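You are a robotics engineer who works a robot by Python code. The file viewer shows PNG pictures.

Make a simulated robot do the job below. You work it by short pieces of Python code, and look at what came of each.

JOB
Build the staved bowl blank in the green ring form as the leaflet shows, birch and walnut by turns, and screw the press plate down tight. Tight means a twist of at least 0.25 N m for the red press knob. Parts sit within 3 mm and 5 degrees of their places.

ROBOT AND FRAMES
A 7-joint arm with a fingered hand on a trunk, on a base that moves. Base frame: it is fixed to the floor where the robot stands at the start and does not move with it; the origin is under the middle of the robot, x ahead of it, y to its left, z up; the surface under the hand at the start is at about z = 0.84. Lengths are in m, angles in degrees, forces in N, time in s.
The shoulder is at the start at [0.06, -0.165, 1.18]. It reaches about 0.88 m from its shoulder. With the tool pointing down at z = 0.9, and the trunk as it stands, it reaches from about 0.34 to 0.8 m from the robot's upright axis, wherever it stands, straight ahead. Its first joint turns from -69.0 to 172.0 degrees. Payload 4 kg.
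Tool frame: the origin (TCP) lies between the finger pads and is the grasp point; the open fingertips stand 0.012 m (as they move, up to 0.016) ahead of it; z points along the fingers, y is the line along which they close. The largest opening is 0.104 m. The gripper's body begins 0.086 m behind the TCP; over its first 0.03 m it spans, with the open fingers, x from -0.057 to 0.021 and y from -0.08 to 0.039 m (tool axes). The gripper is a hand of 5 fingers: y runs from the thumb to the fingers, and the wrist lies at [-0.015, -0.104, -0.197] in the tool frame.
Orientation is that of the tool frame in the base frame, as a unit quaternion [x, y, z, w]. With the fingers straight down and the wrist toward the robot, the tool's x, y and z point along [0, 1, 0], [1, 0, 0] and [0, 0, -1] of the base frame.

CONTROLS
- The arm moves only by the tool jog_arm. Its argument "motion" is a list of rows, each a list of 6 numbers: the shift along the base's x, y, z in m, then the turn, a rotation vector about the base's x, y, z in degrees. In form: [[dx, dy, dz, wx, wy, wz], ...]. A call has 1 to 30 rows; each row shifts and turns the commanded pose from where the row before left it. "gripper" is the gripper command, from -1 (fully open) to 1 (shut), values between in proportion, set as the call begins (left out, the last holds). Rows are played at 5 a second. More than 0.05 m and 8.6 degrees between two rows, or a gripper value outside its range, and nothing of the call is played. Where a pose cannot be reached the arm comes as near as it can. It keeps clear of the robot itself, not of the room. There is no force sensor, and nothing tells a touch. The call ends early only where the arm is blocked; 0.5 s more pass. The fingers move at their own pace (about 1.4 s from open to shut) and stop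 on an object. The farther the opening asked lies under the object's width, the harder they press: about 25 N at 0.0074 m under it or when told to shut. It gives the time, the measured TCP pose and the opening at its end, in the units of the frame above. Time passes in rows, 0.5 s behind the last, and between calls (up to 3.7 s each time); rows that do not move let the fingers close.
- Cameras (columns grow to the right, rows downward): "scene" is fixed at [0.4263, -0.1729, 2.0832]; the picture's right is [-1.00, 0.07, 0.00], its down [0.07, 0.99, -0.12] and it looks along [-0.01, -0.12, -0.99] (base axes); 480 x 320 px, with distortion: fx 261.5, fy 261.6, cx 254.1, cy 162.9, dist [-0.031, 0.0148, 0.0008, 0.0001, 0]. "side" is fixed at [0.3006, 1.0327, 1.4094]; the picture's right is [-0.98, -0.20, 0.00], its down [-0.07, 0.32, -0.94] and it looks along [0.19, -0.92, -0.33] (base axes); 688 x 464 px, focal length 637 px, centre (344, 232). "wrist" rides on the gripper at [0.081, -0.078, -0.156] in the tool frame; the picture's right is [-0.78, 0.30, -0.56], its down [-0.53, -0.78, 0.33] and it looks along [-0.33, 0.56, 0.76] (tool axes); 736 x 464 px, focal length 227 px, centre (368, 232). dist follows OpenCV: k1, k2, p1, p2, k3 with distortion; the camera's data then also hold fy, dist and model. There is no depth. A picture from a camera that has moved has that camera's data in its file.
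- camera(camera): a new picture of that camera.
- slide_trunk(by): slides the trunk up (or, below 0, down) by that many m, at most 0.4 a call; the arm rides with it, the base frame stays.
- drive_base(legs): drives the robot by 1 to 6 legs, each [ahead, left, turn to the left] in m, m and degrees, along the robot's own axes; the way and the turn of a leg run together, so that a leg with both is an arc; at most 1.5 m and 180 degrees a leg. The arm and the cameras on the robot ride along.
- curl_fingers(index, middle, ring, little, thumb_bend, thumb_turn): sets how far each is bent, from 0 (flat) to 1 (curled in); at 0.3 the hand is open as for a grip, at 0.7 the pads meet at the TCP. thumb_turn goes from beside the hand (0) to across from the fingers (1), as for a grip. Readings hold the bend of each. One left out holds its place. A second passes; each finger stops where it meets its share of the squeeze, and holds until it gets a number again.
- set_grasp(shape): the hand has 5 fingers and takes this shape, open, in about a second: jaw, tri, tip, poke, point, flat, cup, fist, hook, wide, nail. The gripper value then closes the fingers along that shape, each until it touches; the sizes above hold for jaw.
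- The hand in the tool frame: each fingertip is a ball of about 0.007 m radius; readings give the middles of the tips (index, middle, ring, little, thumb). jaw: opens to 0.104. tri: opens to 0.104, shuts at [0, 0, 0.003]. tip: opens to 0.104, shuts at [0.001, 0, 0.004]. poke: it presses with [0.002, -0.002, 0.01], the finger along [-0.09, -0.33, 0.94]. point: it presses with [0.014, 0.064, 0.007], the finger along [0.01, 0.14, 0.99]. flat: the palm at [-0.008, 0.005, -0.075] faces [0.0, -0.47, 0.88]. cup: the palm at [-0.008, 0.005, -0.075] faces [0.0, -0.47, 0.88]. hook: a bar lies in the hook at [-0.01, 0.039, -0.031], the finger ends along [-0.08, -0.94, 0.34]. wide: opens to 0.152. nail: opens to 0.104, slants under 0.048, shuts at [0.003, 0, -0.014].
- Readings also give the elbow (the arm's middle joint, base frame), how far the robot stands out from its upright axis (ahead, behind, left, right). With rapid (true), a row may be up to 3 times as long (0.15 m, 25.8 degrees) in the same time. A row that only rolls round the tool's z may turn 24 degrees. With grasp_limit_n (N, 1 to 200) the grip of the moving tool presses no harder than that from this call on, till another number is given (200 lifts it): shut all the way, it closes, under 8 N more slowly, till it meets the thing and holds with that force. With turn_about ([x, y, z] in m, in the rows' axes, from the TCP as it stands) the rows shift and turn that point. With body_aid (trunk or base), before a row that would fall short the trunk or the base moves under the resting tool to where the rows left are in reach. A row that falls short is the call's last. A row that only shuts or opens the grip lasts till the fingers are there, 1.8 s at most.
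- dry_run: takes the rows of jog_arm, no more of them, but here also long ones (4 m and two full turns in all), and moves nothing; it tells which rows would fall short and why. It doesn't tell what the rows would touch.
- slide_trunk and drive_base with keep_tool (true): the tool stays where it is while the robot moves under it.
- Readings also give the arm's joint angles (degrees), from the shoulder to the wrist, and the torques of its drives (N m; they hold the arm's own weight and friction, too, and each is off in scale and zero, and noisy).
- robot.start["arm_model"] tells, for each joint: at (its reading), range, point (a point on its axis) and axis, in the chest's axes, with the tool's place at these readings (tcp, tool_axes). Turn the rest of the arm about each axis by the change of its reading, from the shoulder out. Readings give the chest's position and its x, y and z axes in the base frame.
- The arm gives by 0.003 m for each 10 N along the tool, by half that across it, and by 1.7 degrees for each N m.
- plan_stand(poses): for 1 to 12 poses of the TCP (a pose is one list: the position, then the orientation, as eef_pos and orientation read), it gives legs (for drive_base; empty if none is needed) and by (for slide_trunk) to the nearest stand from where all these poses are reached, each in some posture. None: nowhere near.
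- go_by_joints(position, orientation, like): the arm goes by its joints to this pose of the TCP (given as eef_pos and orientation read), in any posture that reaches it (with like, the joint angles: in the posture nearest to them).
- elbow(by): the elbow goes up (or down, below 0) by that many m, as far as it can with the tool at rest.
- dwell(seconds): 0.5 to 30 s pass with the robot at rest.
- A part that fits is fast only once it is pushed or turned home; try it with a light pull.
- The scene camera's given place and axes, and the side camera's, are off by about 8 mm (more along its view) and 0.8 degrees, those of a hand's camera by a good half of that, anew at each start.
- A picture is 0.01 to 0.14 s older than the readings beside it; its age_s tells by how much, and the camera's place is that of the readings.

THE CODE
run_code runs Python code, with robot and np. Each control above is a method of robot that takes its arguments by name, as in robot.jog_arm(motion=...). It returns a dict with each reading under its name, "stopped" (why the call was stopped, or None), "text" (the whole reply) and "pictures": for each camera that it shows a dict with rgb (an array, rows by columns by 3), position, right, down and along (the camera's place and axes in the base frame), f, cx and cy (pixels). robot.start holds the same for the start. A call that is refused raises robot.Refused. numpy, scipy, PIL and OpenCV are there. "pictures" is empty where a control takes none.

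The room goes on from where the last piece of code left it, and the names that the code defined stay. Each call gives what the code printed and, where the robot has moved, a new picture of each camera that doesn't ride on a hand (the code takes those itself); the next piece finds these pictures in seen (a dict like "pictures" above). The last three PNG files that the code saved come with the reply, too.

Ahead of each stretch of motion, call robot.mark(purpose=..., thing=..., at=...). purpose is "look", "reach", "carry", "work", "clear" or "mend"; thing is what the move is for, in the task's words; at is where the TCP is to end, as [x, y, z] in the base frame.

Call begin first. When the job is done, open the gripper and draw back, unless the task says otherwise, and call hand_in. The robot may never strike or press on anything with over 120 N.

Request:
begin()

```text
The code runs in /workdir/runs/start0.
t: 0.0
eef_pos: [0.4699, -0.2285, 1.1952]
orientation: [0.707, 0.708, -0.001, -0.002]
gripper_width: 0.1035
shape: jaw
bend: [0.3, 0.3, 0.3, 0.3, 0.3, 0.97]
fingertips: [[0.0056, 0.0586, 0.0031], [-0.0111, 0.0588, 0.0041], [-0.0284, 0.0594, -0.0002], [-0.0431, 0.0568, -0.0188], [0.0002, -0.0588, 0.002]]
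joint angles: [82.2, 56.6, -36.2, 117.3, -105.3, 112.3, -133.6]
joint torques: [12.46, 1.26, 4.25, -2.11, -0.62, -0.56, -0.07]
elbow: [0.2552, -0.4428, 1.1698]
trunk travel left (down, up): [-0.675, 0.235]
robot x, y, heading: [0.0015, 0.002, -0.3]
stands out: [0.546, 0.24, 0.24, 0.527]
chest position: [0.0036, -0.0033, 1.1796]
chest axes: [[1.0, 0.0, -0.0021], [0.0, 1.0, 0.0032], [0.0021, -0.0032, 1.0]]
at 0 s; pictures: scene, side
```

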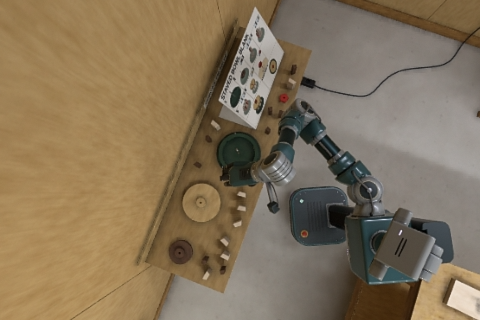

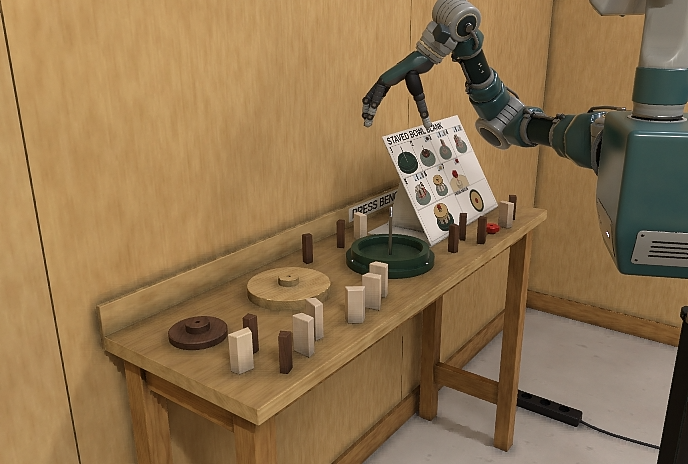

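```python
import cv2, json
from PIL import Image
print(robot.start.keys())
print(robot.start['arm_model'])
P={}
for c in ['scene','side','wrist']:
    r=robot.camera(camera=c)
    P[c]=r['pictures'][c]
    print(c,{k:v for k,v in P[c].items() if k!='rgb'})
def save(name,rgb,box=None,s=1):
    im=Image.fromarray(rgb)
    if box: im=im.crop(box)
    im=im.resize((int(im.width*s),int(im.height*s)),Image.LANCZOS)
    im.save(name)
save('scene.png',P['scene']['rgb'],(120,0,360,320),4)
save('side.png',P['side']['rgb'],(80,90,560,420),3)
save('wrist.png',P['wrist']['rgb'],None,2)
```

```text
dict_keys(['stopped', 'text', 't', 'eef_pos', 'orientation', 'gripper_width', 'shape', 'bend', 'fingertips', 'joint angles', 'joint torques', 'elbow', 'trunk travel left (down, up)', 'robot x, y, heading', 'stands out', 'chest position', 'chest axes', 'pictures', 'arm_model'])
{'at': [82.2, 56.59, -36.17, 117.27, -105.25, 112.26, -133.63], 'range': [[-66.0, 170.0], [-23.0, 147.0], [-147.0, 147.0], [2.0, 144.0], [-164.0, 164.0], [-115.0, 115.0], [-172.0, 172.0]], 'point': [[0.0575, -0.0913, 0.0003], [0.0575, -0.1613, 0.0005], [0.1131, -0.2464, -0.0067], [0.2549, -0.4386, -0.0089], [0.2988, -0.3815, 0.0666], [0.3596, -0.2349, 0.2155], [0.3929, -0.2351, 0.1716]], 'axis': [[0.0, -1.0, 0.0032], [-0.1337, -0.0031, -0.991], [0.5457, -0.835, -0.071], [-0.5889, -0.4424, 0.6764], [0.2798, 0.6735, 0.6841], [-0.5766, 0.6877, -0.4412], [0.6044, -0.0043, -0.7966]], 'slides': [False, False, False, False, False, False, False], 'tcp': [0.4647, -0.221, 0.0185], 'tool_axes': [[0.0001, 1.0, -0.0054], [1.0, -0.0001, 0.0033], [0.0033, -0.0054, -1.0]]}
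scene {'position': array([ 0.4263, -0.1729,  2.0832]), 'right': array([-0.9972,  0.075 ,  0.    ]), 'down': array([ 0.0745,  0.99  , -0.12  ]), 'along': array([-0.009 , -0.1197, -0.9928]), 'f': 261.5, 'cx': 254.1, 'cy': 162.9, 'fy': 261.6, 'dist': array([-0.031 ,  0.0148,  0.0008,  0.0001,  0.    ]), 'model': 'radial', 'age_s': 0.081}
side {'position': array([0.3006, 1.0327, 1.4094]), 'right': array([-0.9788, -0.2047,  0.    ]), 'down': array([-0.067 ,  0.3205, -0.9449]), 'along': array([ 0.1934, -0.9249, -0.3274]), 'f': 637.4, 'cx': 344.0, 'cy': 232.0, 'age_s': 0.095}
wrist {'position': array([ 0.3933, -0.1476,  1.3499]), 'right': array([ 0.2959, -0.7776,  0.5547]), 'down': array([-0.7774, -0.5335, -0.3331]), 'along': array([ 0.555 , -0.3327, -0.7624]), 'f': 227.4, 'cx': 368.0, 'cy': 232.0, 'age_s': 0.081}
at 0 s; pictures: scene.png, side.png, wrist.png
```

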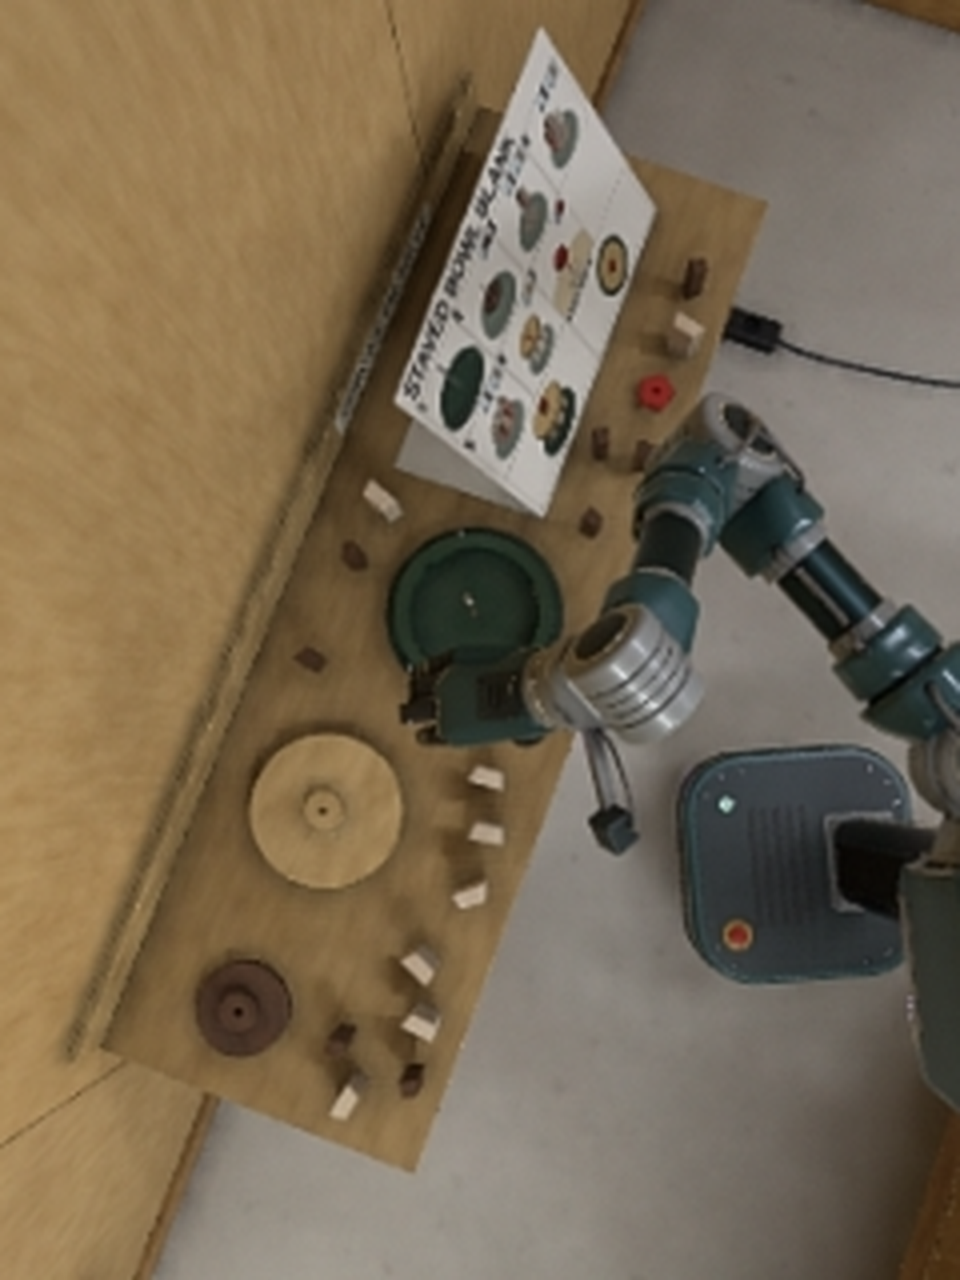

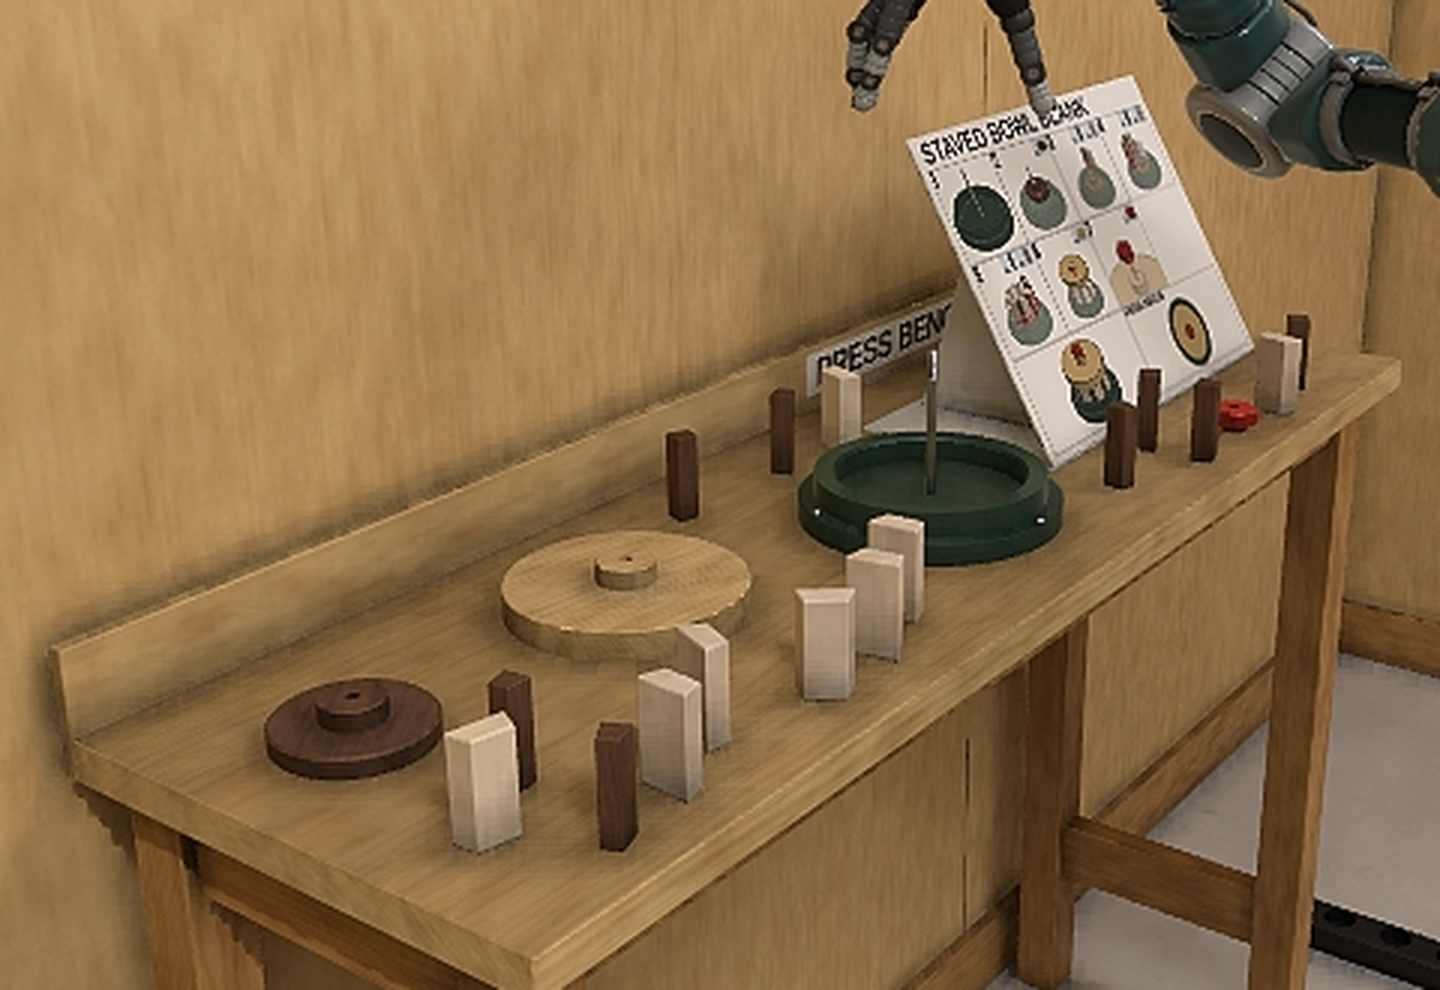

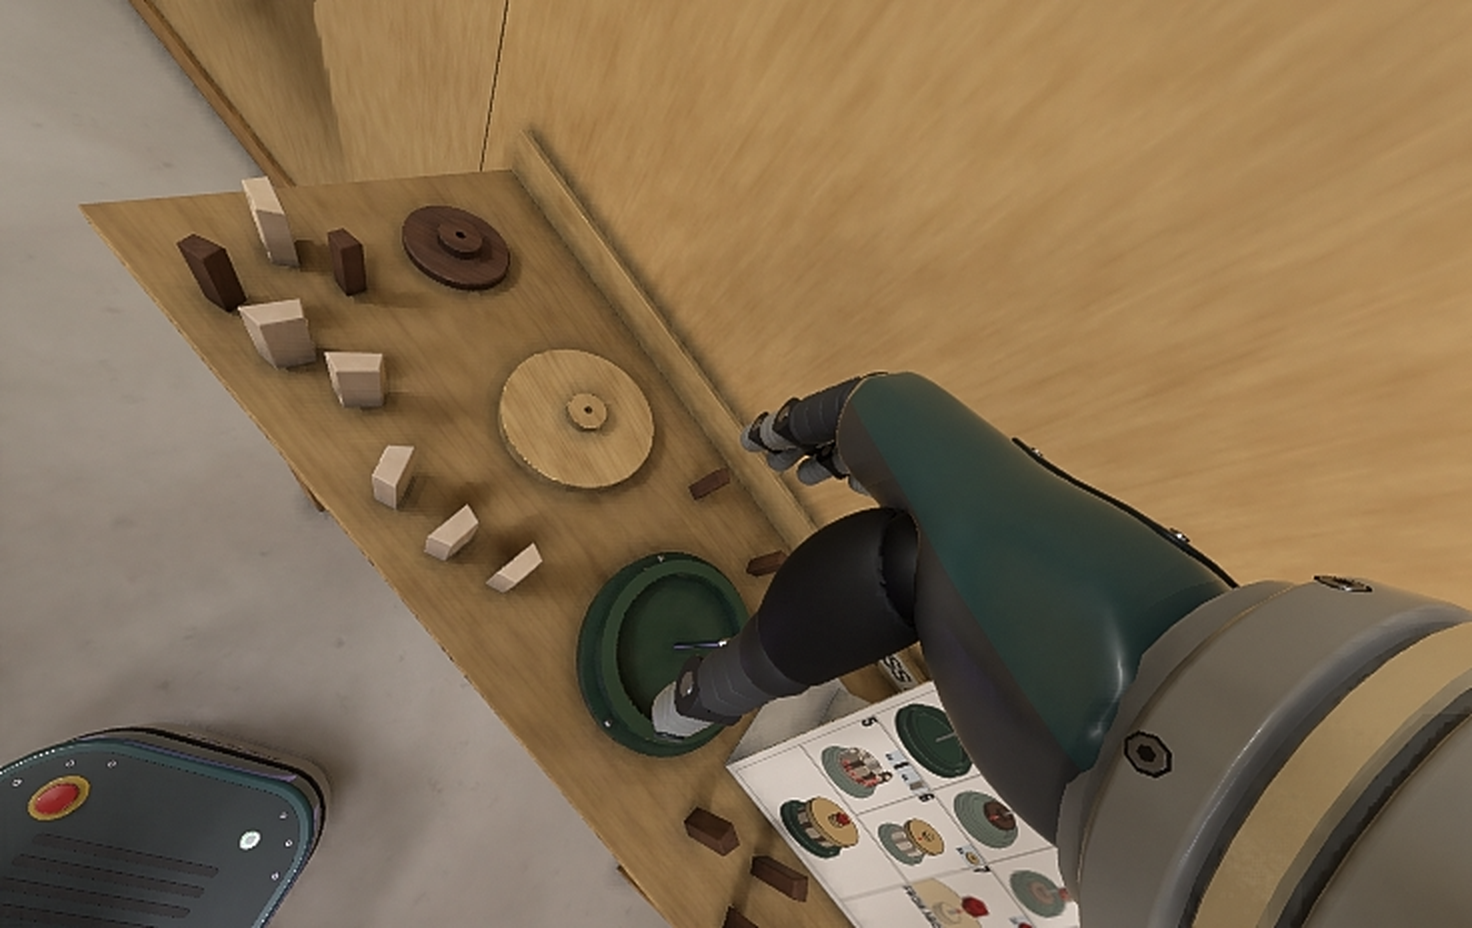

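```python
save('a.png',P['side']['rgb'],(370,105,510,255),8)
save('b.png',P['wrist']['rgb'],(355,330,555,464),7)
im=Image.fromarray(P['scene']['rgb']).crop((210,0,295,135)).resize((85*9,135*9),Image.BICUBIC).rotate(-65,expand=True,resample=Image.BICUBIC); im.save('c.png')
```

```text
at 0 s; pictures: a.png, b.png, c.png
```

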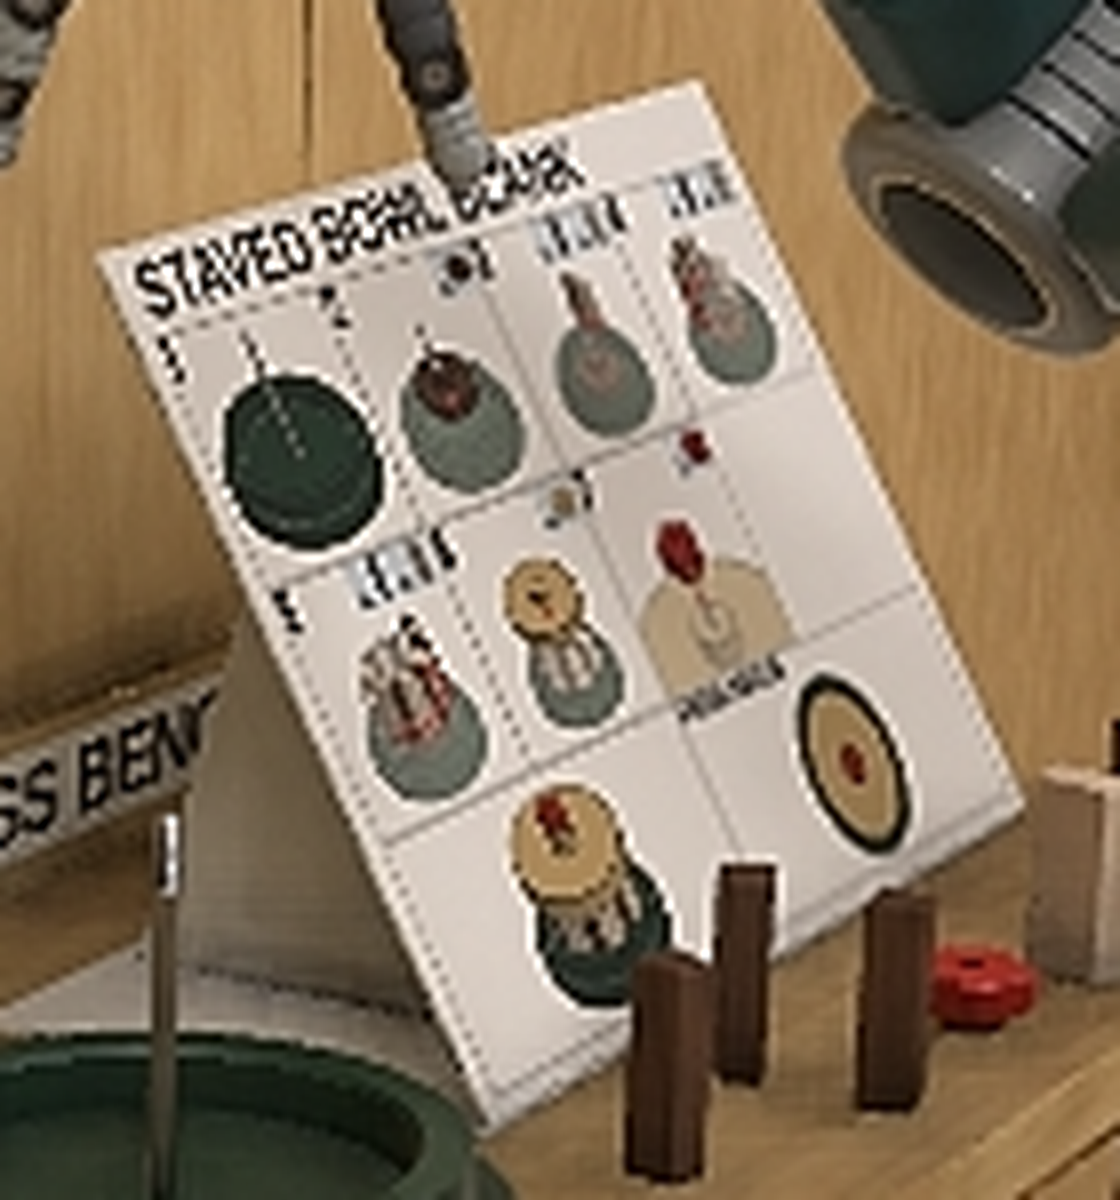

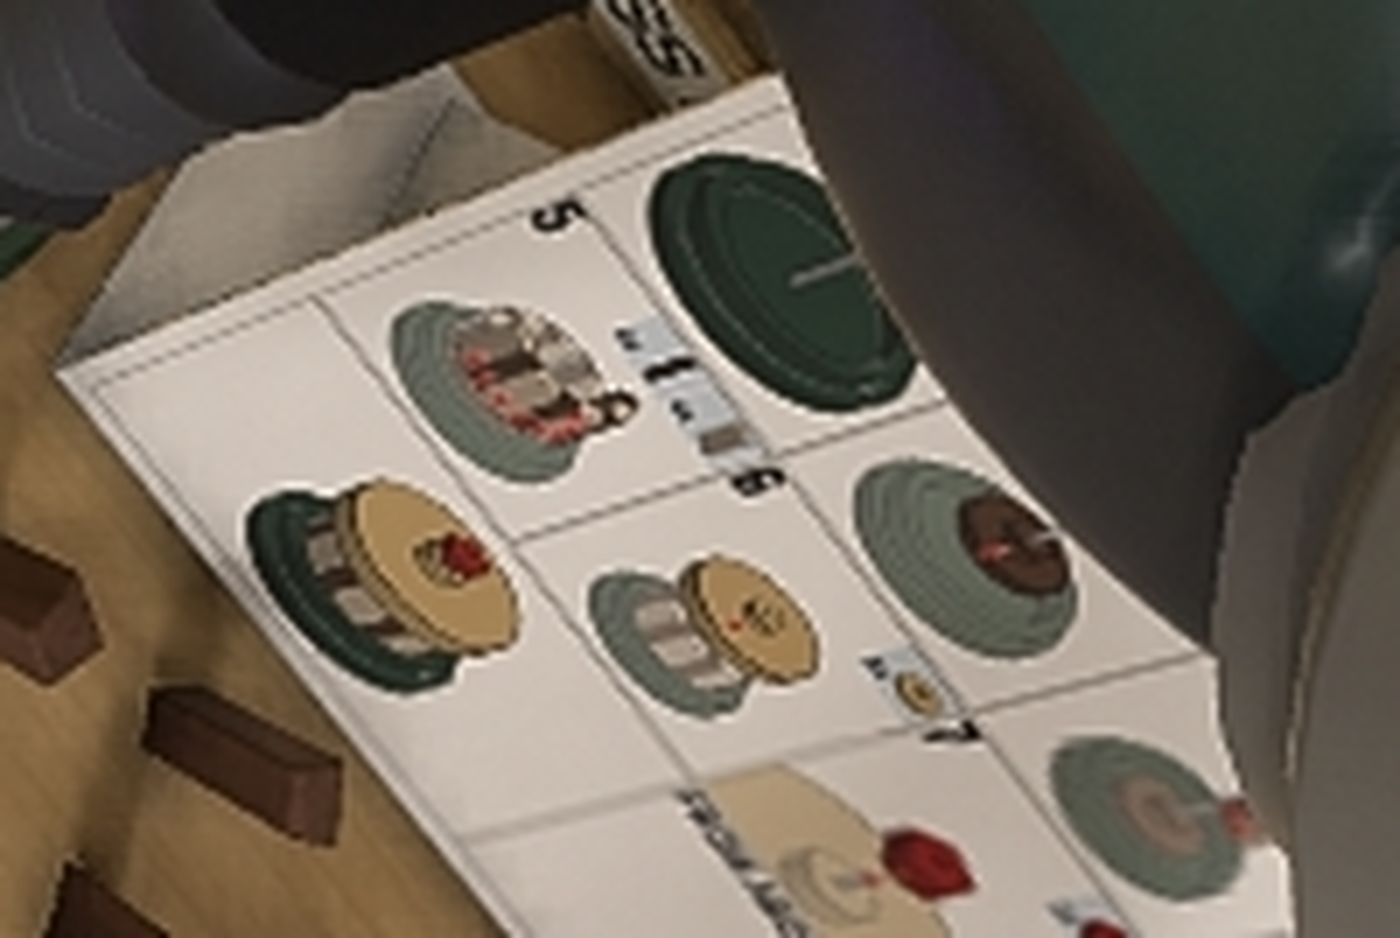

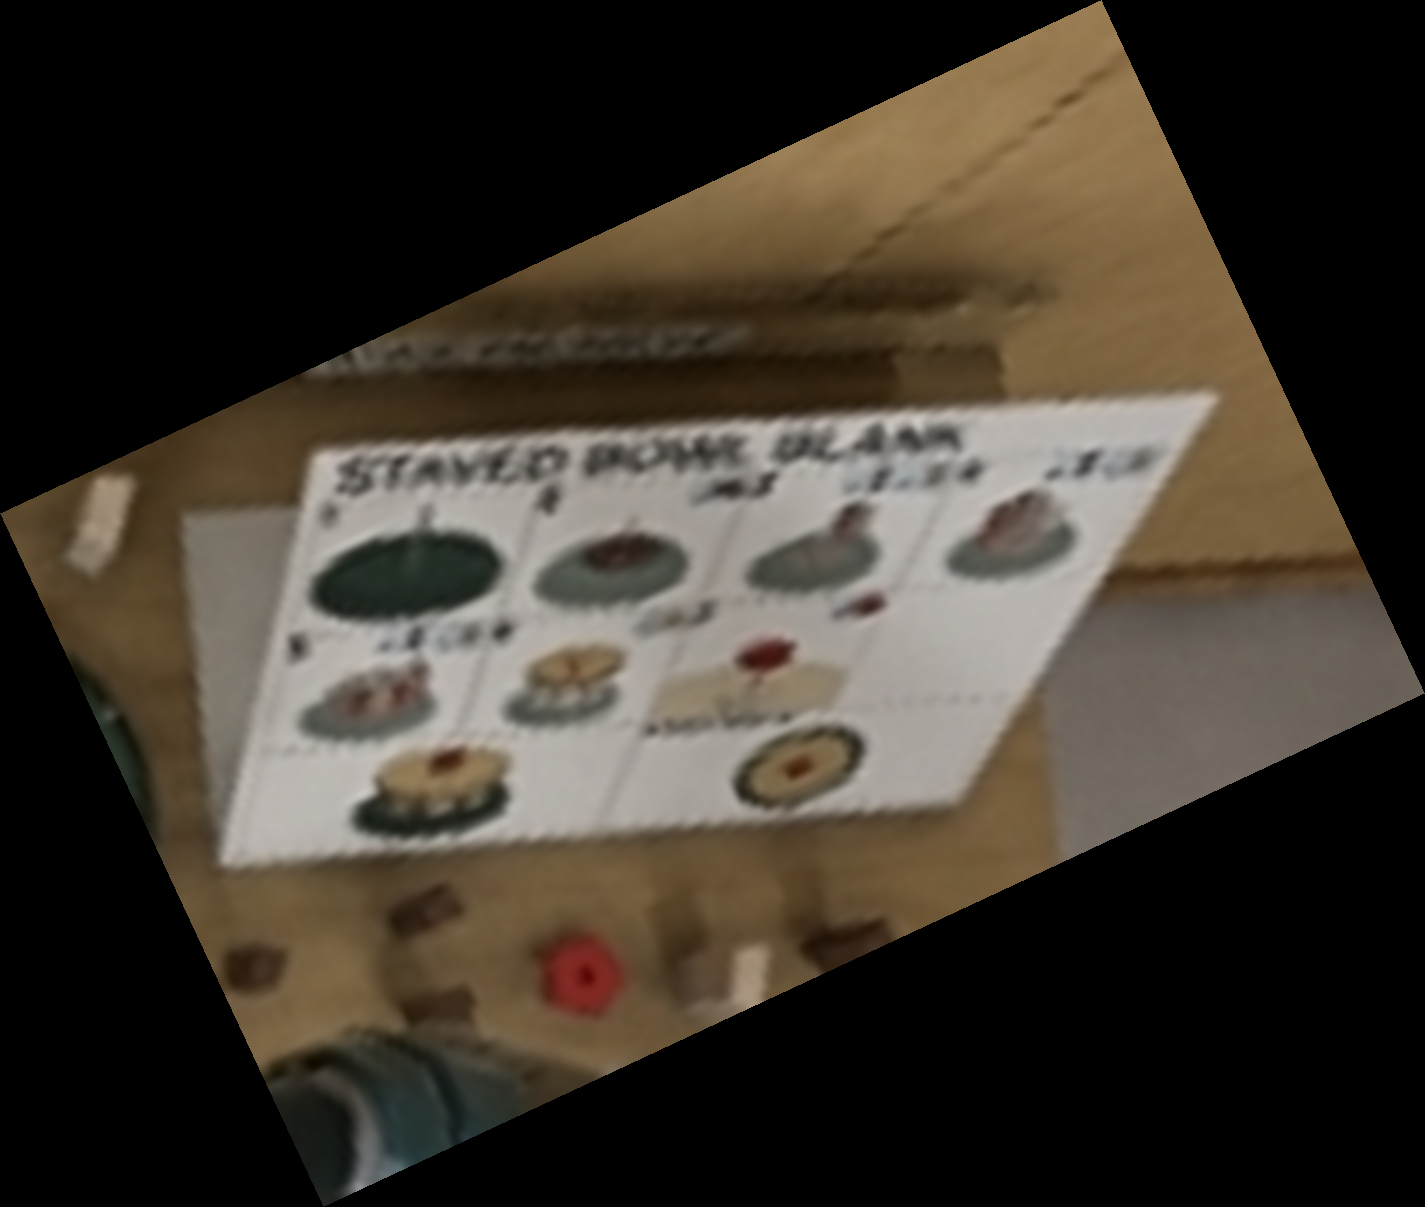

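```python
from scipy.spatial.transform import Rotation as Rot
from scipy.optimize import least_squares
from PIL import ImageDraw
import pickle, copy
def camR(c):
    R=np.array([c['right'],c['down'],c['along']],float).T
    U,_,Vt=np.linalg.svd(R); return U@Vt
def proj(c,X):
    X=np.atleast_2d(np.array(X,float)); R=camR(c)
    p=(X-c['position'])@R
    x=p[:,0]/p[:,2]; y=p[:,1]/p[:,2]
    if 'dist' in c:
        k1,k2,p1,p2,k3=c['dist']; r2=x*x+y*y; g=1+k1*r2+k2*r2*r2+k3*r2**3
        x,y=x*g+2*p1*x*y+p2*(r2+2*x*x), y*g+p1*(r2+2*y*y)+2*p2*x*y
    return np.c_[c['f']*x+c['cx'],c.get('fy',c['f'])*y+c['cy']]
def ray(c,uv):
    u,v=uv
    x=(u-c['cx'])/c['f']; y=(v-c['cy'])/c.get('fy',c['f'])
    if 'dist' in c:
        K=np.array([[c['f'],0,c['cx']],[0,c['fy'],c['cy']],[0,0,1]])
        x,y=cv2.undistortPoints(np.array([[[u,v]]],float),K,np.array(c['dist']))[0,0]
    d=camR(c)@np.array([x,y,1.]); return d/np.linalg.norm(d)
def onz(c,uv,z):
    d=ray(c,uv); o=c['position']; return o+d*(z-o[2])/d[2]
def tri(obs):
    A=np.zeros((3,3));b=np.zeros(3)
    for c,uv in obs:
        d=ray(c,uv);M=np.eye(3)-np.outer(d,d);A+=M;b+=M@c['position']
    X=np.linalg.solve(A,b); return X,[np.round(proj(c,X)[0]-uv,1) for c,uv in obs]
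def grid(name,rgb,box,s,step=10,pts=None,lines=None):
    im=Image.fromarray(rgb).crop(box); im=im.resize((int(im.width*s),int(im.height*s)),Image.BICUBIC)
    d=ImageDraw.Draw(im)
    if step:
        for u in range((box[0]//step+1)*step,box[2],step):
            d.line([((u-box[0])*s,0),((u-box[0])*s,8)],fill=(255,255,0)); d.text(((u-box[0])*s+2,8),str(u),fill=(255,255,0))
        for v in range((box[1]//step+1)*step,box[3],step):
            d.line([(0,(v-box[1])*s),(8,(v-box[1])*s)],fill=(255,255,0)); d.text((10,(v-box[1])*s-5),str(v),fill=(255,255,0))
    if pts is not None:
        for p in pts:
            x,y=(p[0]-box[0])*s,(p[1]-box[1])*s; d.ellipse([x-2,y-2,x+2,y+2],outline=(0,255,255))
    if lines is not None:
        for L in lines:
            d.line([((p[0]-box[0])*s,(p[1]-box[1])*s) for p in L],fill=(0,255,255))
    im.save(name); return im
np.set_printoptions(precision=4,suppress=True,linewidth=160)
sc=lambda x,y:(120+x/4,y/4); sd=lambda x,y:(80+x/3,90+y/3); wr=lambda x,y:(x/2,y/2)
feats={'dischole':(sc(239,1012),sd(353,695),wr(460,234)),
'platehole':(sc(323,810),sd(627,559),wr(588,410)),
'rodtop':(sc(466,595),sd(934,351),None),
'rodbase':(sc(474,612),sd(931,492),wr(675,647)),
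'cornerFL':(sc(415,1171),sd(535,962),wr(80,205)),
'cornerFR':(sc(767,203),sd(1400,362),None),
'knob':(sc(656,391),sd(1238,405),None),
'leafBL':(sc(543,516),sd(1052,468),wr(727,766)),
'leafTL':(sc(394,404),sd(906,141),None),
'leafTR':(sc(541,28),sd(1132,75),None),
'leafBR':(sc(658,209),sd(1254,349),None),
}
for k,v in feats.items():
    obs=[(P[c],uv) for c,uv in zip(['scene','side','wrist'],v) if uv is not None]
    print(k,*tri(obs))
grid('a.png',P['wrist']['rgb'],(270,260,400,390),9)
grid('b.png',P['side']['rgb'],(330,195,450,290),10)
```

```text
dischole [0.7799 0.0613 0.8749] [array([-0.2, -0.2]), array([-1.4, -1.3]), array([-1.7,  1.2])]
platehole [ 0.6713 -0.1555  0.8841] [array([-0.1, -0.1]), array([-1.8, -1.3]), array([-1.5,  1.8])]
rodtop [ 0.4847 -0.3724  0.9812] [array([ 0.5, -0.1]), array([-0.9, -0.1])]
rodbase [ 0.487  -0.3702  0.8661] [array([-0.4,  0.4]), array([-2.2, -0.4]), array([-0.5,  3.7])]
cornerFL [0.5986 0.257  0.8419] [array([-0.4, -0.3]), array([-2.5, -1.1]), array([-4.2,  1.6])]
cornerFR [ 0.0811 -0.8702  0.8469] [array([ 0., -0.]), array([-0.1,  0. ])]
knob [ 0.2451 -0.6243  0.8708] [array([ 0.5, -0.1]), array([-1. ,  0.1])]
leafBL [ 0.3999 -0.4849  0.8508] [array([-1. ,  0.1]), array([-1.9, -0.2]), array([-1.3,  5.3])]
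leafTL [ 0.5345 -0.5408  1.1114] [array([ 0.5, -0.1]), array([-0.8, -0.1])]
leafTR [ 0.3632 -0.9272  1.1134] [array([ 0.4, -0.1]), array([-0.6,  0. ])]
leafBR [ 0.2218 -0.8687  0.8523] [array([-0.2,  0. ]), array([ 0.4, -0. ])]
at 0 s; pictures: a.png, b.png
```

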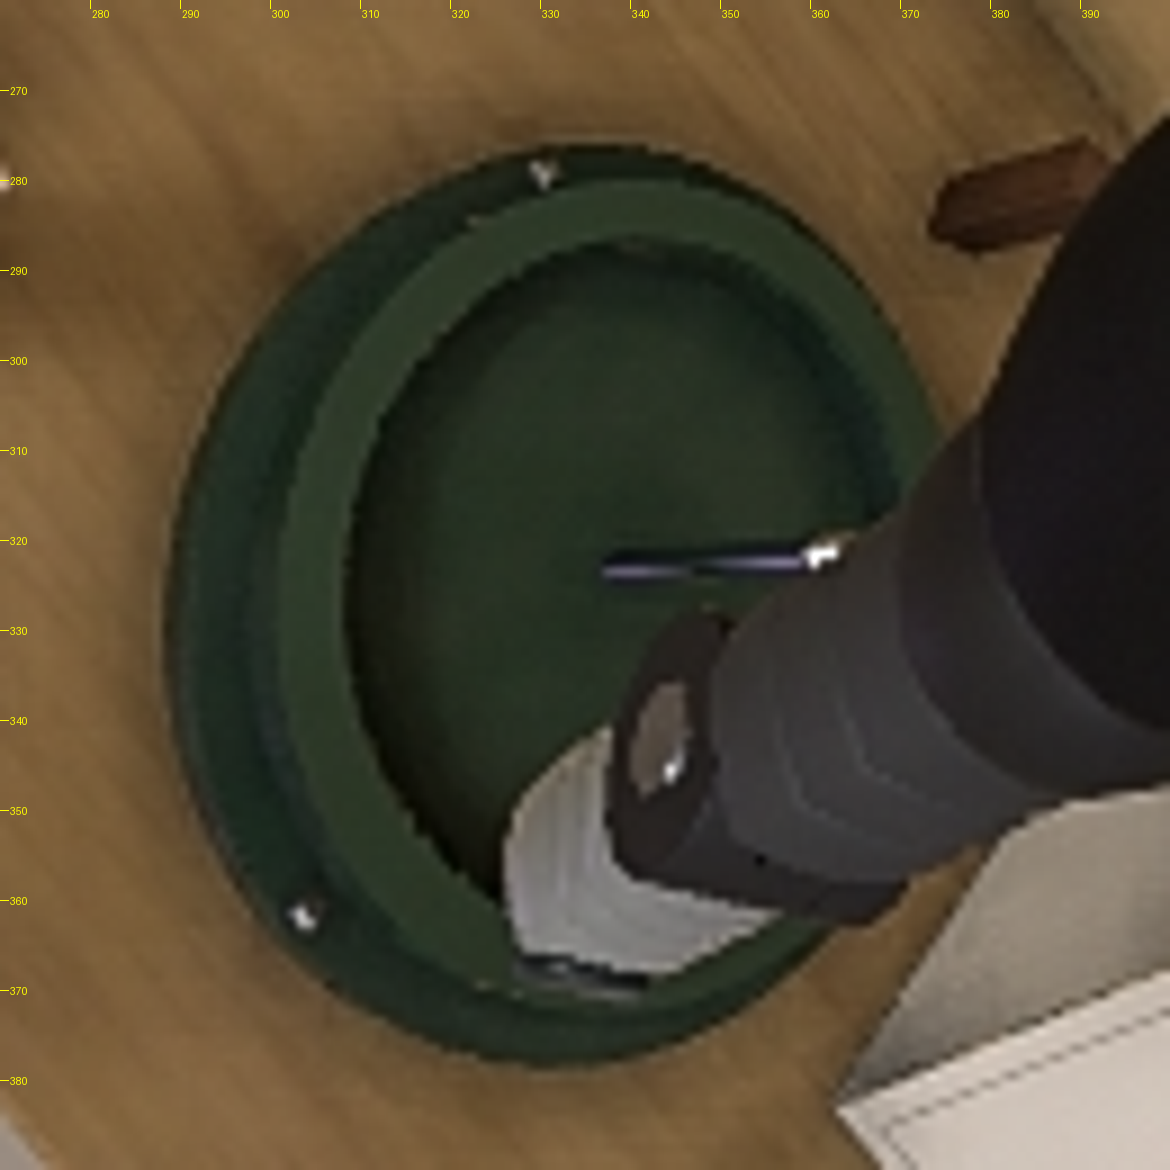

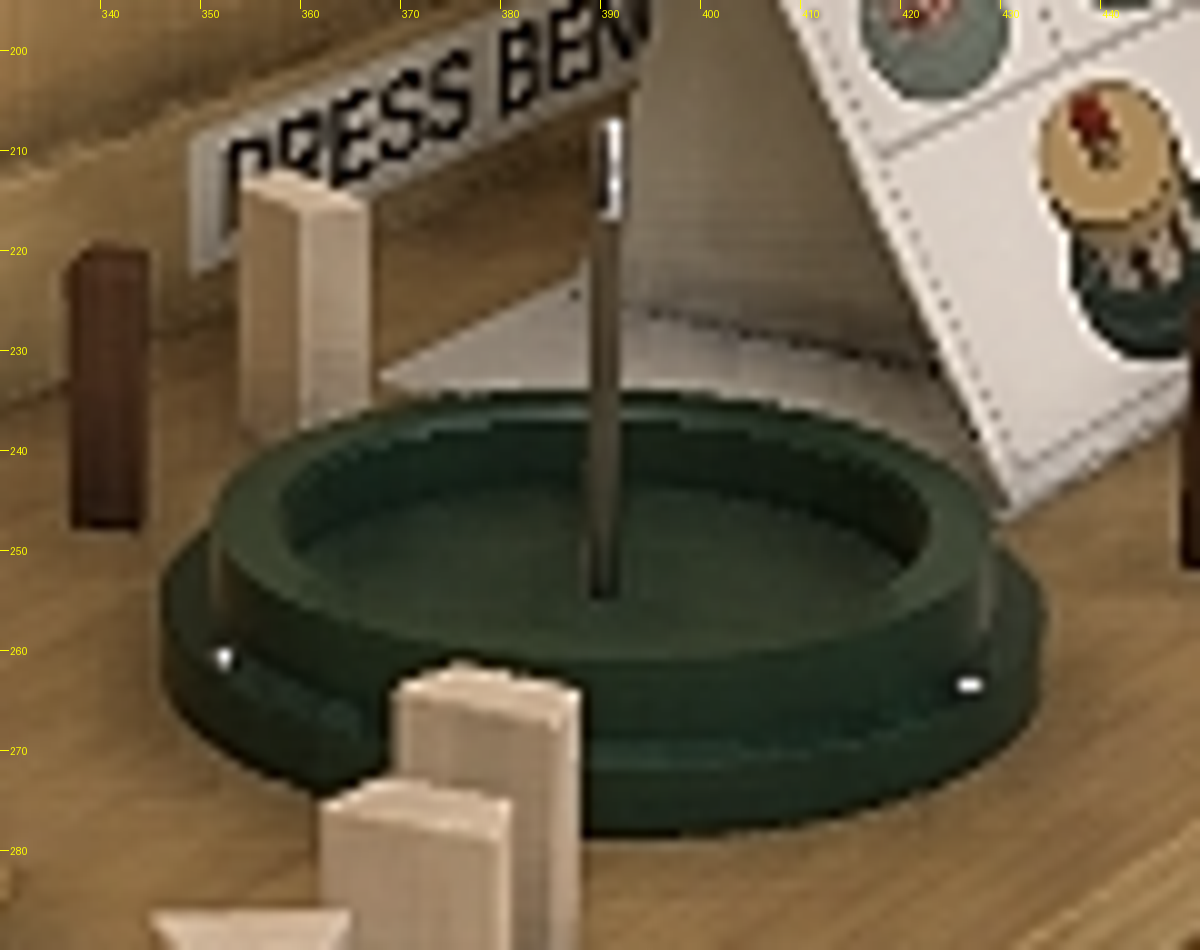

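```python
AM=robot.start['arm_model']
q0=np.array(AM['at']);RNG=np.array(AM['range']);PT=np.array(AM['point']);AX=np.array(AM['axis']);AX/=np.linalg.norm(AX,axis=1)[:,None]
TCP0=np.array(AM['tcp']);TA=np.array(AM['tool_axes']).T
U,_,Vt=np.linalg.svd(TA);TA=U@Vt
def rod(a,t):
    K=np.array([[0,-a[2],a[1]],[a[2],0,-a[0]],[-a[1],a[0],0]]);return np.eye(3)+np.sin(t)*K+(1-np.cos(t))*K@K
def fk(q,chest=np.array([0.0036,-0.0033,1.1796]),Rc=np.eye(3),full=False):
    R=np.eye(3);t=np.zeros(3);pts=[];axs=[]
    for i in range(7):
        pts.append(R@PT[i]+t);axs.append(R@AX[i])
        Ri=rod(AX[i],np.radians(q[i]-q0[i]))
        t=R@(PT[i]-Ri@PT[i])+t;R=R@Ri
    p=Rc@(R@TCP0+t)+chest;Rt=Rc@R@TA
    if full: return p,Rt,np.array(pts)@Rc.T+chest,np.array(axs)@Rc.T
    return p,Rt
def Rdown(yaw):
    return Rot.from_euler('z',yaw,degrees=True).as_matrix()@np.array([[0,1,0],[1,0,0],[0,0,-1.]]).T
def ik(p,R,qs,chest=np.array([0.0036,-0.0033,1.1796]),Rc=np.eye(3),it=80,marg=2):
    q=np.array(qs,float)
    lo=RNG[:,0]+marg;hi=RNG[:,1]-marg
    for k in range(it):
        pp,Rt,pts,axs=fk(q,chest,Rc,True)
        e=np.r_[p-pp,0.2*Rot.from_matrix(R@Rt.T).as_rotvec()]
        if np.linalg.norm(e)<2e-4: return q,True
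        J=np.r_[np.cross(axs,pp-pts).T,0.2*axs.T]
        w=np.ones(7)
        for _ in range(3):
            Jw=J*w; dq=w*(Jw.T@np.linalg.solve(Jw@Jw.T+1e-4*np.eye(6),e))
            bad=((q<=lo+1e-6)&(dq<0))|((q>=hi-1e-6)&(dq>0))
            if not bad.any():break
            w[bad]=0
        m=np.abs(dq).max()
        if m>0.3:dq*=0.3/m
        q=np.clip(q+np.degrees(dq),lo,hi)
    return q,False
print(fk(q0))
rs=np.random.RandomState(0)
def allik(p,R,chest,n=20):
    out=[]
    for k in range(n):
        q,ok=ik(p,R,rs.uniform(RNG[:,0],RNG[:,1]),chest)
        if ok: out.append(q)
    return out
for cz in [1.18,1.30,1.40]:
    ch=np.array([0.0036,-0.0033,cz]);print('chest',cz)
    for sgn in [1,-1]:
        q=q0.copy();q,ok=ik(np.array([0.487,-0.37,0.93]),Rdown(0),q,ch)
        for y in range(0,sgn*200,sgn*10):
            q,ok=ik(np.array([0.487,-0.37,0.93]),Rdown(y),q,ch)
            if y%30==0 or not ok: print(y,ok,np.round(q),np.round(fk(q,ch,full=True)[2][3],2))
            if not ok:break
```

```text
(array([ 0.4683, -0.2243,  1.1981]), array([[ 0.0001,  1.    ,  0.0033],
       [ 1.    , -0.0001, -0.0054],
       [-0.0054,  0.0033, -1.    ]]))
chest 1.18
0 True [  34.   88.  -43.  114. -115.   50. -146.] [ 0.09 -0.5   1.17]
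20 False [ 134.   87. -145.  111. -100.   42. -170.] [ 0.09 -0.5   1.19]
0 True [  34.   88.  -43.  114. -115.   50. -146.] [ 0.09 -0.5   1.17]
-30 True [  36.   80.  -42.  119. -133.   75. -110.] [ 0.12 -0.5   1.13]
-60 True [  41.   68.  -42.  116. -141.  102.  -87.] [ 0.17 -0.47  1.09]
-90 True [  71.   64.  -76.  107. -128.  113.  -55.] [ 0.22 -0.46  1.13]
-120 True [  93.   57. -103.   94. -104.  113.  -26.] [ 0.26 -0.44  1.19]
-150 True [  97.   53. -111.   80.  -85.  113.   -4.] [ 0.28 -0.42  1.2 ]
-180 True [  96.   52. -110.   69.  -71.  112.   17.] [ 0.29 -0.42  1.2 ]
chest 1.3
0 True [  26.   80.  -50.  107. -131.   39. -139.] [ 0.1  -0.5   1.24]
20 False [ 110.   78. -145.  101. -101.   17. -170.] [ 0.14 -0.49  1.31]
0 True [  26.   80.  -50.  107. -131.   39. -139.] [ 0.1  -0.5   1.24]
-30 True [  25.   74.  -47.  111. -149.   64. -103.] [ 0.12 -0.49  1.21]
-60 True [  29.   63.  -45.  108. -153.   90.  -82.] [ 0.15 -0.46  1.16]
-90 True [  33.   52.  -42.   99. -154.  111.  -64.] [ 0.19 -0.42  1.12]
-120 True [  57.   53.  -72.   87. -126.  113.  -30.] [ 0.25 -0.42  1.19]
-150 True [  66.   49.  -82.   73. -106.  113.   -7.] [ 0.28 -0.41  1.21]
-180 True [ 66.  48. -78.  61. -93. 113.  13.] [ 0.28 -0.4   1.21]
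chest 1.4
0 True [  22.   70.  -55.   95. -142.   30. -135.] [ 0.12 -0.48  1.29]
30 False [  90.   65. -145.   85. -162.   -8. -112.] [ 0.22 -0.47  1.39]
0 True [  22.   70.  -55.   95. -142.   30. -135.] [ 0.12 -0.48  1.29]
-30 True [  17.   63.  -46.   99. -160.   56. -102.] [ 0.12 -0.46  1.25]
-60 True [  24.   56.  -50.   97. -162.   80.  -79.] [ 0.16 -0.44  1.22]
-90 True [  27.   46.  -45.   88. -160.   99.  -62.] [ 0.19 -0.4   1.19]
-120 True [  32.   37.  -39.   74. -158.  112.  -45.] [ 0.22 -0.36  1.17]
-150 True [  43.   37.  -51.   59. -135.  113.  -18.] [ 0.26 -0.36  1.21]
-180 True [  48.   34.  -48.   44. -123.  113.    1.] [ 0.28 -0.35  1.22]
at 0 s; pictures: none, as the robot has not moved
```

```python
import time
t0=time.time()
for cz in [1.25,1.40]:
  ch=np.array([0.0036,-0.0033,cz])
  for nm,p in [('ring',[0.487,-0.37,0.93]),('left',[0.62,0.1,0.92]),('right',[0.25,-0.65,0.92])]:
    print(cz,nm)
    for y in [-180,-150,-120,-90,-60,-30,0,15,30,45,60,90,120,150]:
        L=allik(np.array(p),Rdown(y),ch,10)
        if L:
            mg=[np.min(np.minimum(q-RNG[:,0],RNG[:,1]-q)) for q in L];q=L[int(np.argmax(mg))]
            print('  ',y,len(L),np.round(q),round(max(mg)))
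        else: print('  ',y,0)
print(time.time()-t0)
```

```text
1.25 ring
   -180 5 [  90.  -10.  114.   65. -130.  -92.  131.] 13
   -150 4 [  89.   51. -110.   77.  -88.  106.   -4.] 9
   -120 8 [ 104.   49. -134.   91.  -94.   92.  -21.] 13
   -90 6 [  54.   61.  -66.  103.   43. -109.  125.] 6
   -60 8 [ 22.  -5.  27. 112. -33. -94.  19.] 18
   -30 5 [113. -10. 140. 115. 144.  38.  70.] 7
   0 9 [  3.  38.  15. 111.  41. -81.   1.] 33
   15 8 [ 78.  86. -99. 106.  76. -33.  11.] 38
   30 7 [-42. 117.   0. 100. -23.  13. 117.] 24
   45 7 [ 30.  79. -43.  94. 106. -50. -46.] 50
   60 8 [ 21.  67. -20.  87. -79.  71. 119.] 44
   90 6 [ 70.  69. -84.  74. 125. -76. -95.] 39
   120 6 [  88.   59. -111.   63.  -48.   89.   56.] 26
   150 5 [  90.   52. -115.   60.  124.  -99. -147.] 16
1.25 left
   -180 0
   -150 0
   -120 0
   -90 0
   -60 2 [  84.  -12. -110.   48. -113.   93.  -55.] 11
   -30 6 [ 74.   1. -90.  69.  38. -90. 100.] 24
   0 4 [  66.   10.  -79.   79. -149.   77. -110.] 15
   15 1 [ 43.  -1. -41.  80.  11. -80.  28.] 22
   30 3 [ 54.  11. -58.  80.  35. -69.  25.] 34
   45 7 [ 79.  17. -97.  76.  69. -42.  23.] 40
   60 1 [  84.   16. -104.   71.   94.  -36.   -7.] 39
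   90 3 [ 64.   7. -60.  52.  84. -71. -57.] 30
   120 0
   150 0
1.25 right
   -180 5 [  88.   88. -114.   68.  -93.  101.  -21.] 14
   -150 6 [ 43.  95. -72.  84.  74. -91. 143.] 24
   -120 9 [  71.  102.  -99.   97. -123.   81.  -55.] 34
   -90 8 [ 25.  14.  73. 104. -26. -86.   4.] 29
   -60 9 [-27.  36.  59. 103.  31. -78.  23.] 37
   -30 9 [ 86.  34. 112.  95. 132.  81.  70.] 32
   0 10 [  -9.  115.  -72.   82. -130.  -39. -124.] 32
   15 7 [ 29. 109. -87.  74.   7.  44.  73.] 38
   30 7 [ 28. 105. -85.  66.  -0.  56.  67.] 42
   45 10 [  82.  101. -115.   57.  -30.   72.   71.] 32
   60 8 [ 36.  95. -81.  49. -21.  81.  54.] 34
   90 8 [  11.   83.  -28.   37.  122. -103. -142.] 12
   120 5 [ 92.  53. 135.  38.  37.  99. -19.] 12
   150 5 [  77.   35.  105.   51. -118.  -98.  123.] 17
1.4 ring
   -180 5 [ 71.  -2. 112.  44.  63.  89. -38.] 21
   -150 6 [  81.   36. -133.   59.  -75.   82.  -10.] 14
   -120 6 [  80.   42. -126.   74. -101.   81.  -20.] 21
   -90 4 [  84.   46. -133.   88. -120.   72.  -31.] 14
   -60 4 [  47.   61.  -83.   97. -153.   74.  -65.] 11
   -30 2 [ -2.  36.  -3.  99.  12. -65.  43.] 45
   0 7 [ -4.  39.   2.  95.  38. -54.   2.] 49
   15 7 [  9.  66. -34.  90.  64. -31.  -0.] 54
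   30 7 [ 32.  71. -65.  85.  99. -25. -35.] 59
   45 6 [ 20.  64. -42.  78. 103. -42. -60.] 61
   60 7 [ 16.  52. -19.  71.  91. -66. -76.] 49
   90 6 [  50.   57.  -75.   55.  123.  -70. -110.] 41
   120 0
   150 7 [  56.   39.  -71.   37.   93. -101. -156.] 14
1.4 left
   -180 0
   -150 0
   -120 0
   -90 0
   -60 0
   -30 4 [ 56.  -7. -86.  47.  21. -75.  98.] 16
   0 6 [ 52.   4. -79.  60.  18. -61.  70.] 27
   15 5 [ 60.   8. -93.  62.  31. -48.  63.] 31
   30 3 [ 28. -17. -10.  61.  -0. -56. -16.] 6
   45 5 [ 35.  -5. -28.  57.  25. -56. -22.] 18
   60 4 [ 64.   8. -97.  50.  92. -31. -25.] 31
   90 7 [ 62.  -7. -81.  15. 112. -58. -86.] 13
   120 0
   150 0
1.4 right
   -180 6 [ 56.  28. 107.  46.  75.  79. -72.] 36
   -150 6 [  62.   78. -114.   66.  -99.   70.  -33.] 33
   -120 8 [-25.  75. -11.  80.  45. -72. 128.] 41
   -90 8 [-13.  25.  46.  87.  -1. -71.  51.] 44
   -60 5 [ 37.  12. 103.  87. -11. -64. -52.] 35
   -30 8 [  9.  19.  83.  79.  23. -76. -55.] 39
   0 8 [-18.  38.  56.  64.  69. -69. -66.] 46
   15 7 [-20.  46.  47.  55.  84. -72. -82.] 43
   30 7 [ -11.   49.   46.   43. -101.   83.   81.] 32
   45 3 [ -3.  57.  30.  29. -94.  88.  65.] 27
   60 0
   90 0
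   120 0
   150 0
11.582684755325317
at 0 s; pictures: none, as the robot has not moved
```

```python
grid('a.png',P['wrist']['rgb'],(80,80,210,215),9)
grid('b.png',P['wrist']['rgb'],(170,205,290,305),10)
grid('c.png',P['side']['rgb'],(160,250,400,385),6)
```

```text
at 0 s; pictures: a.png, b.png, c.png
```

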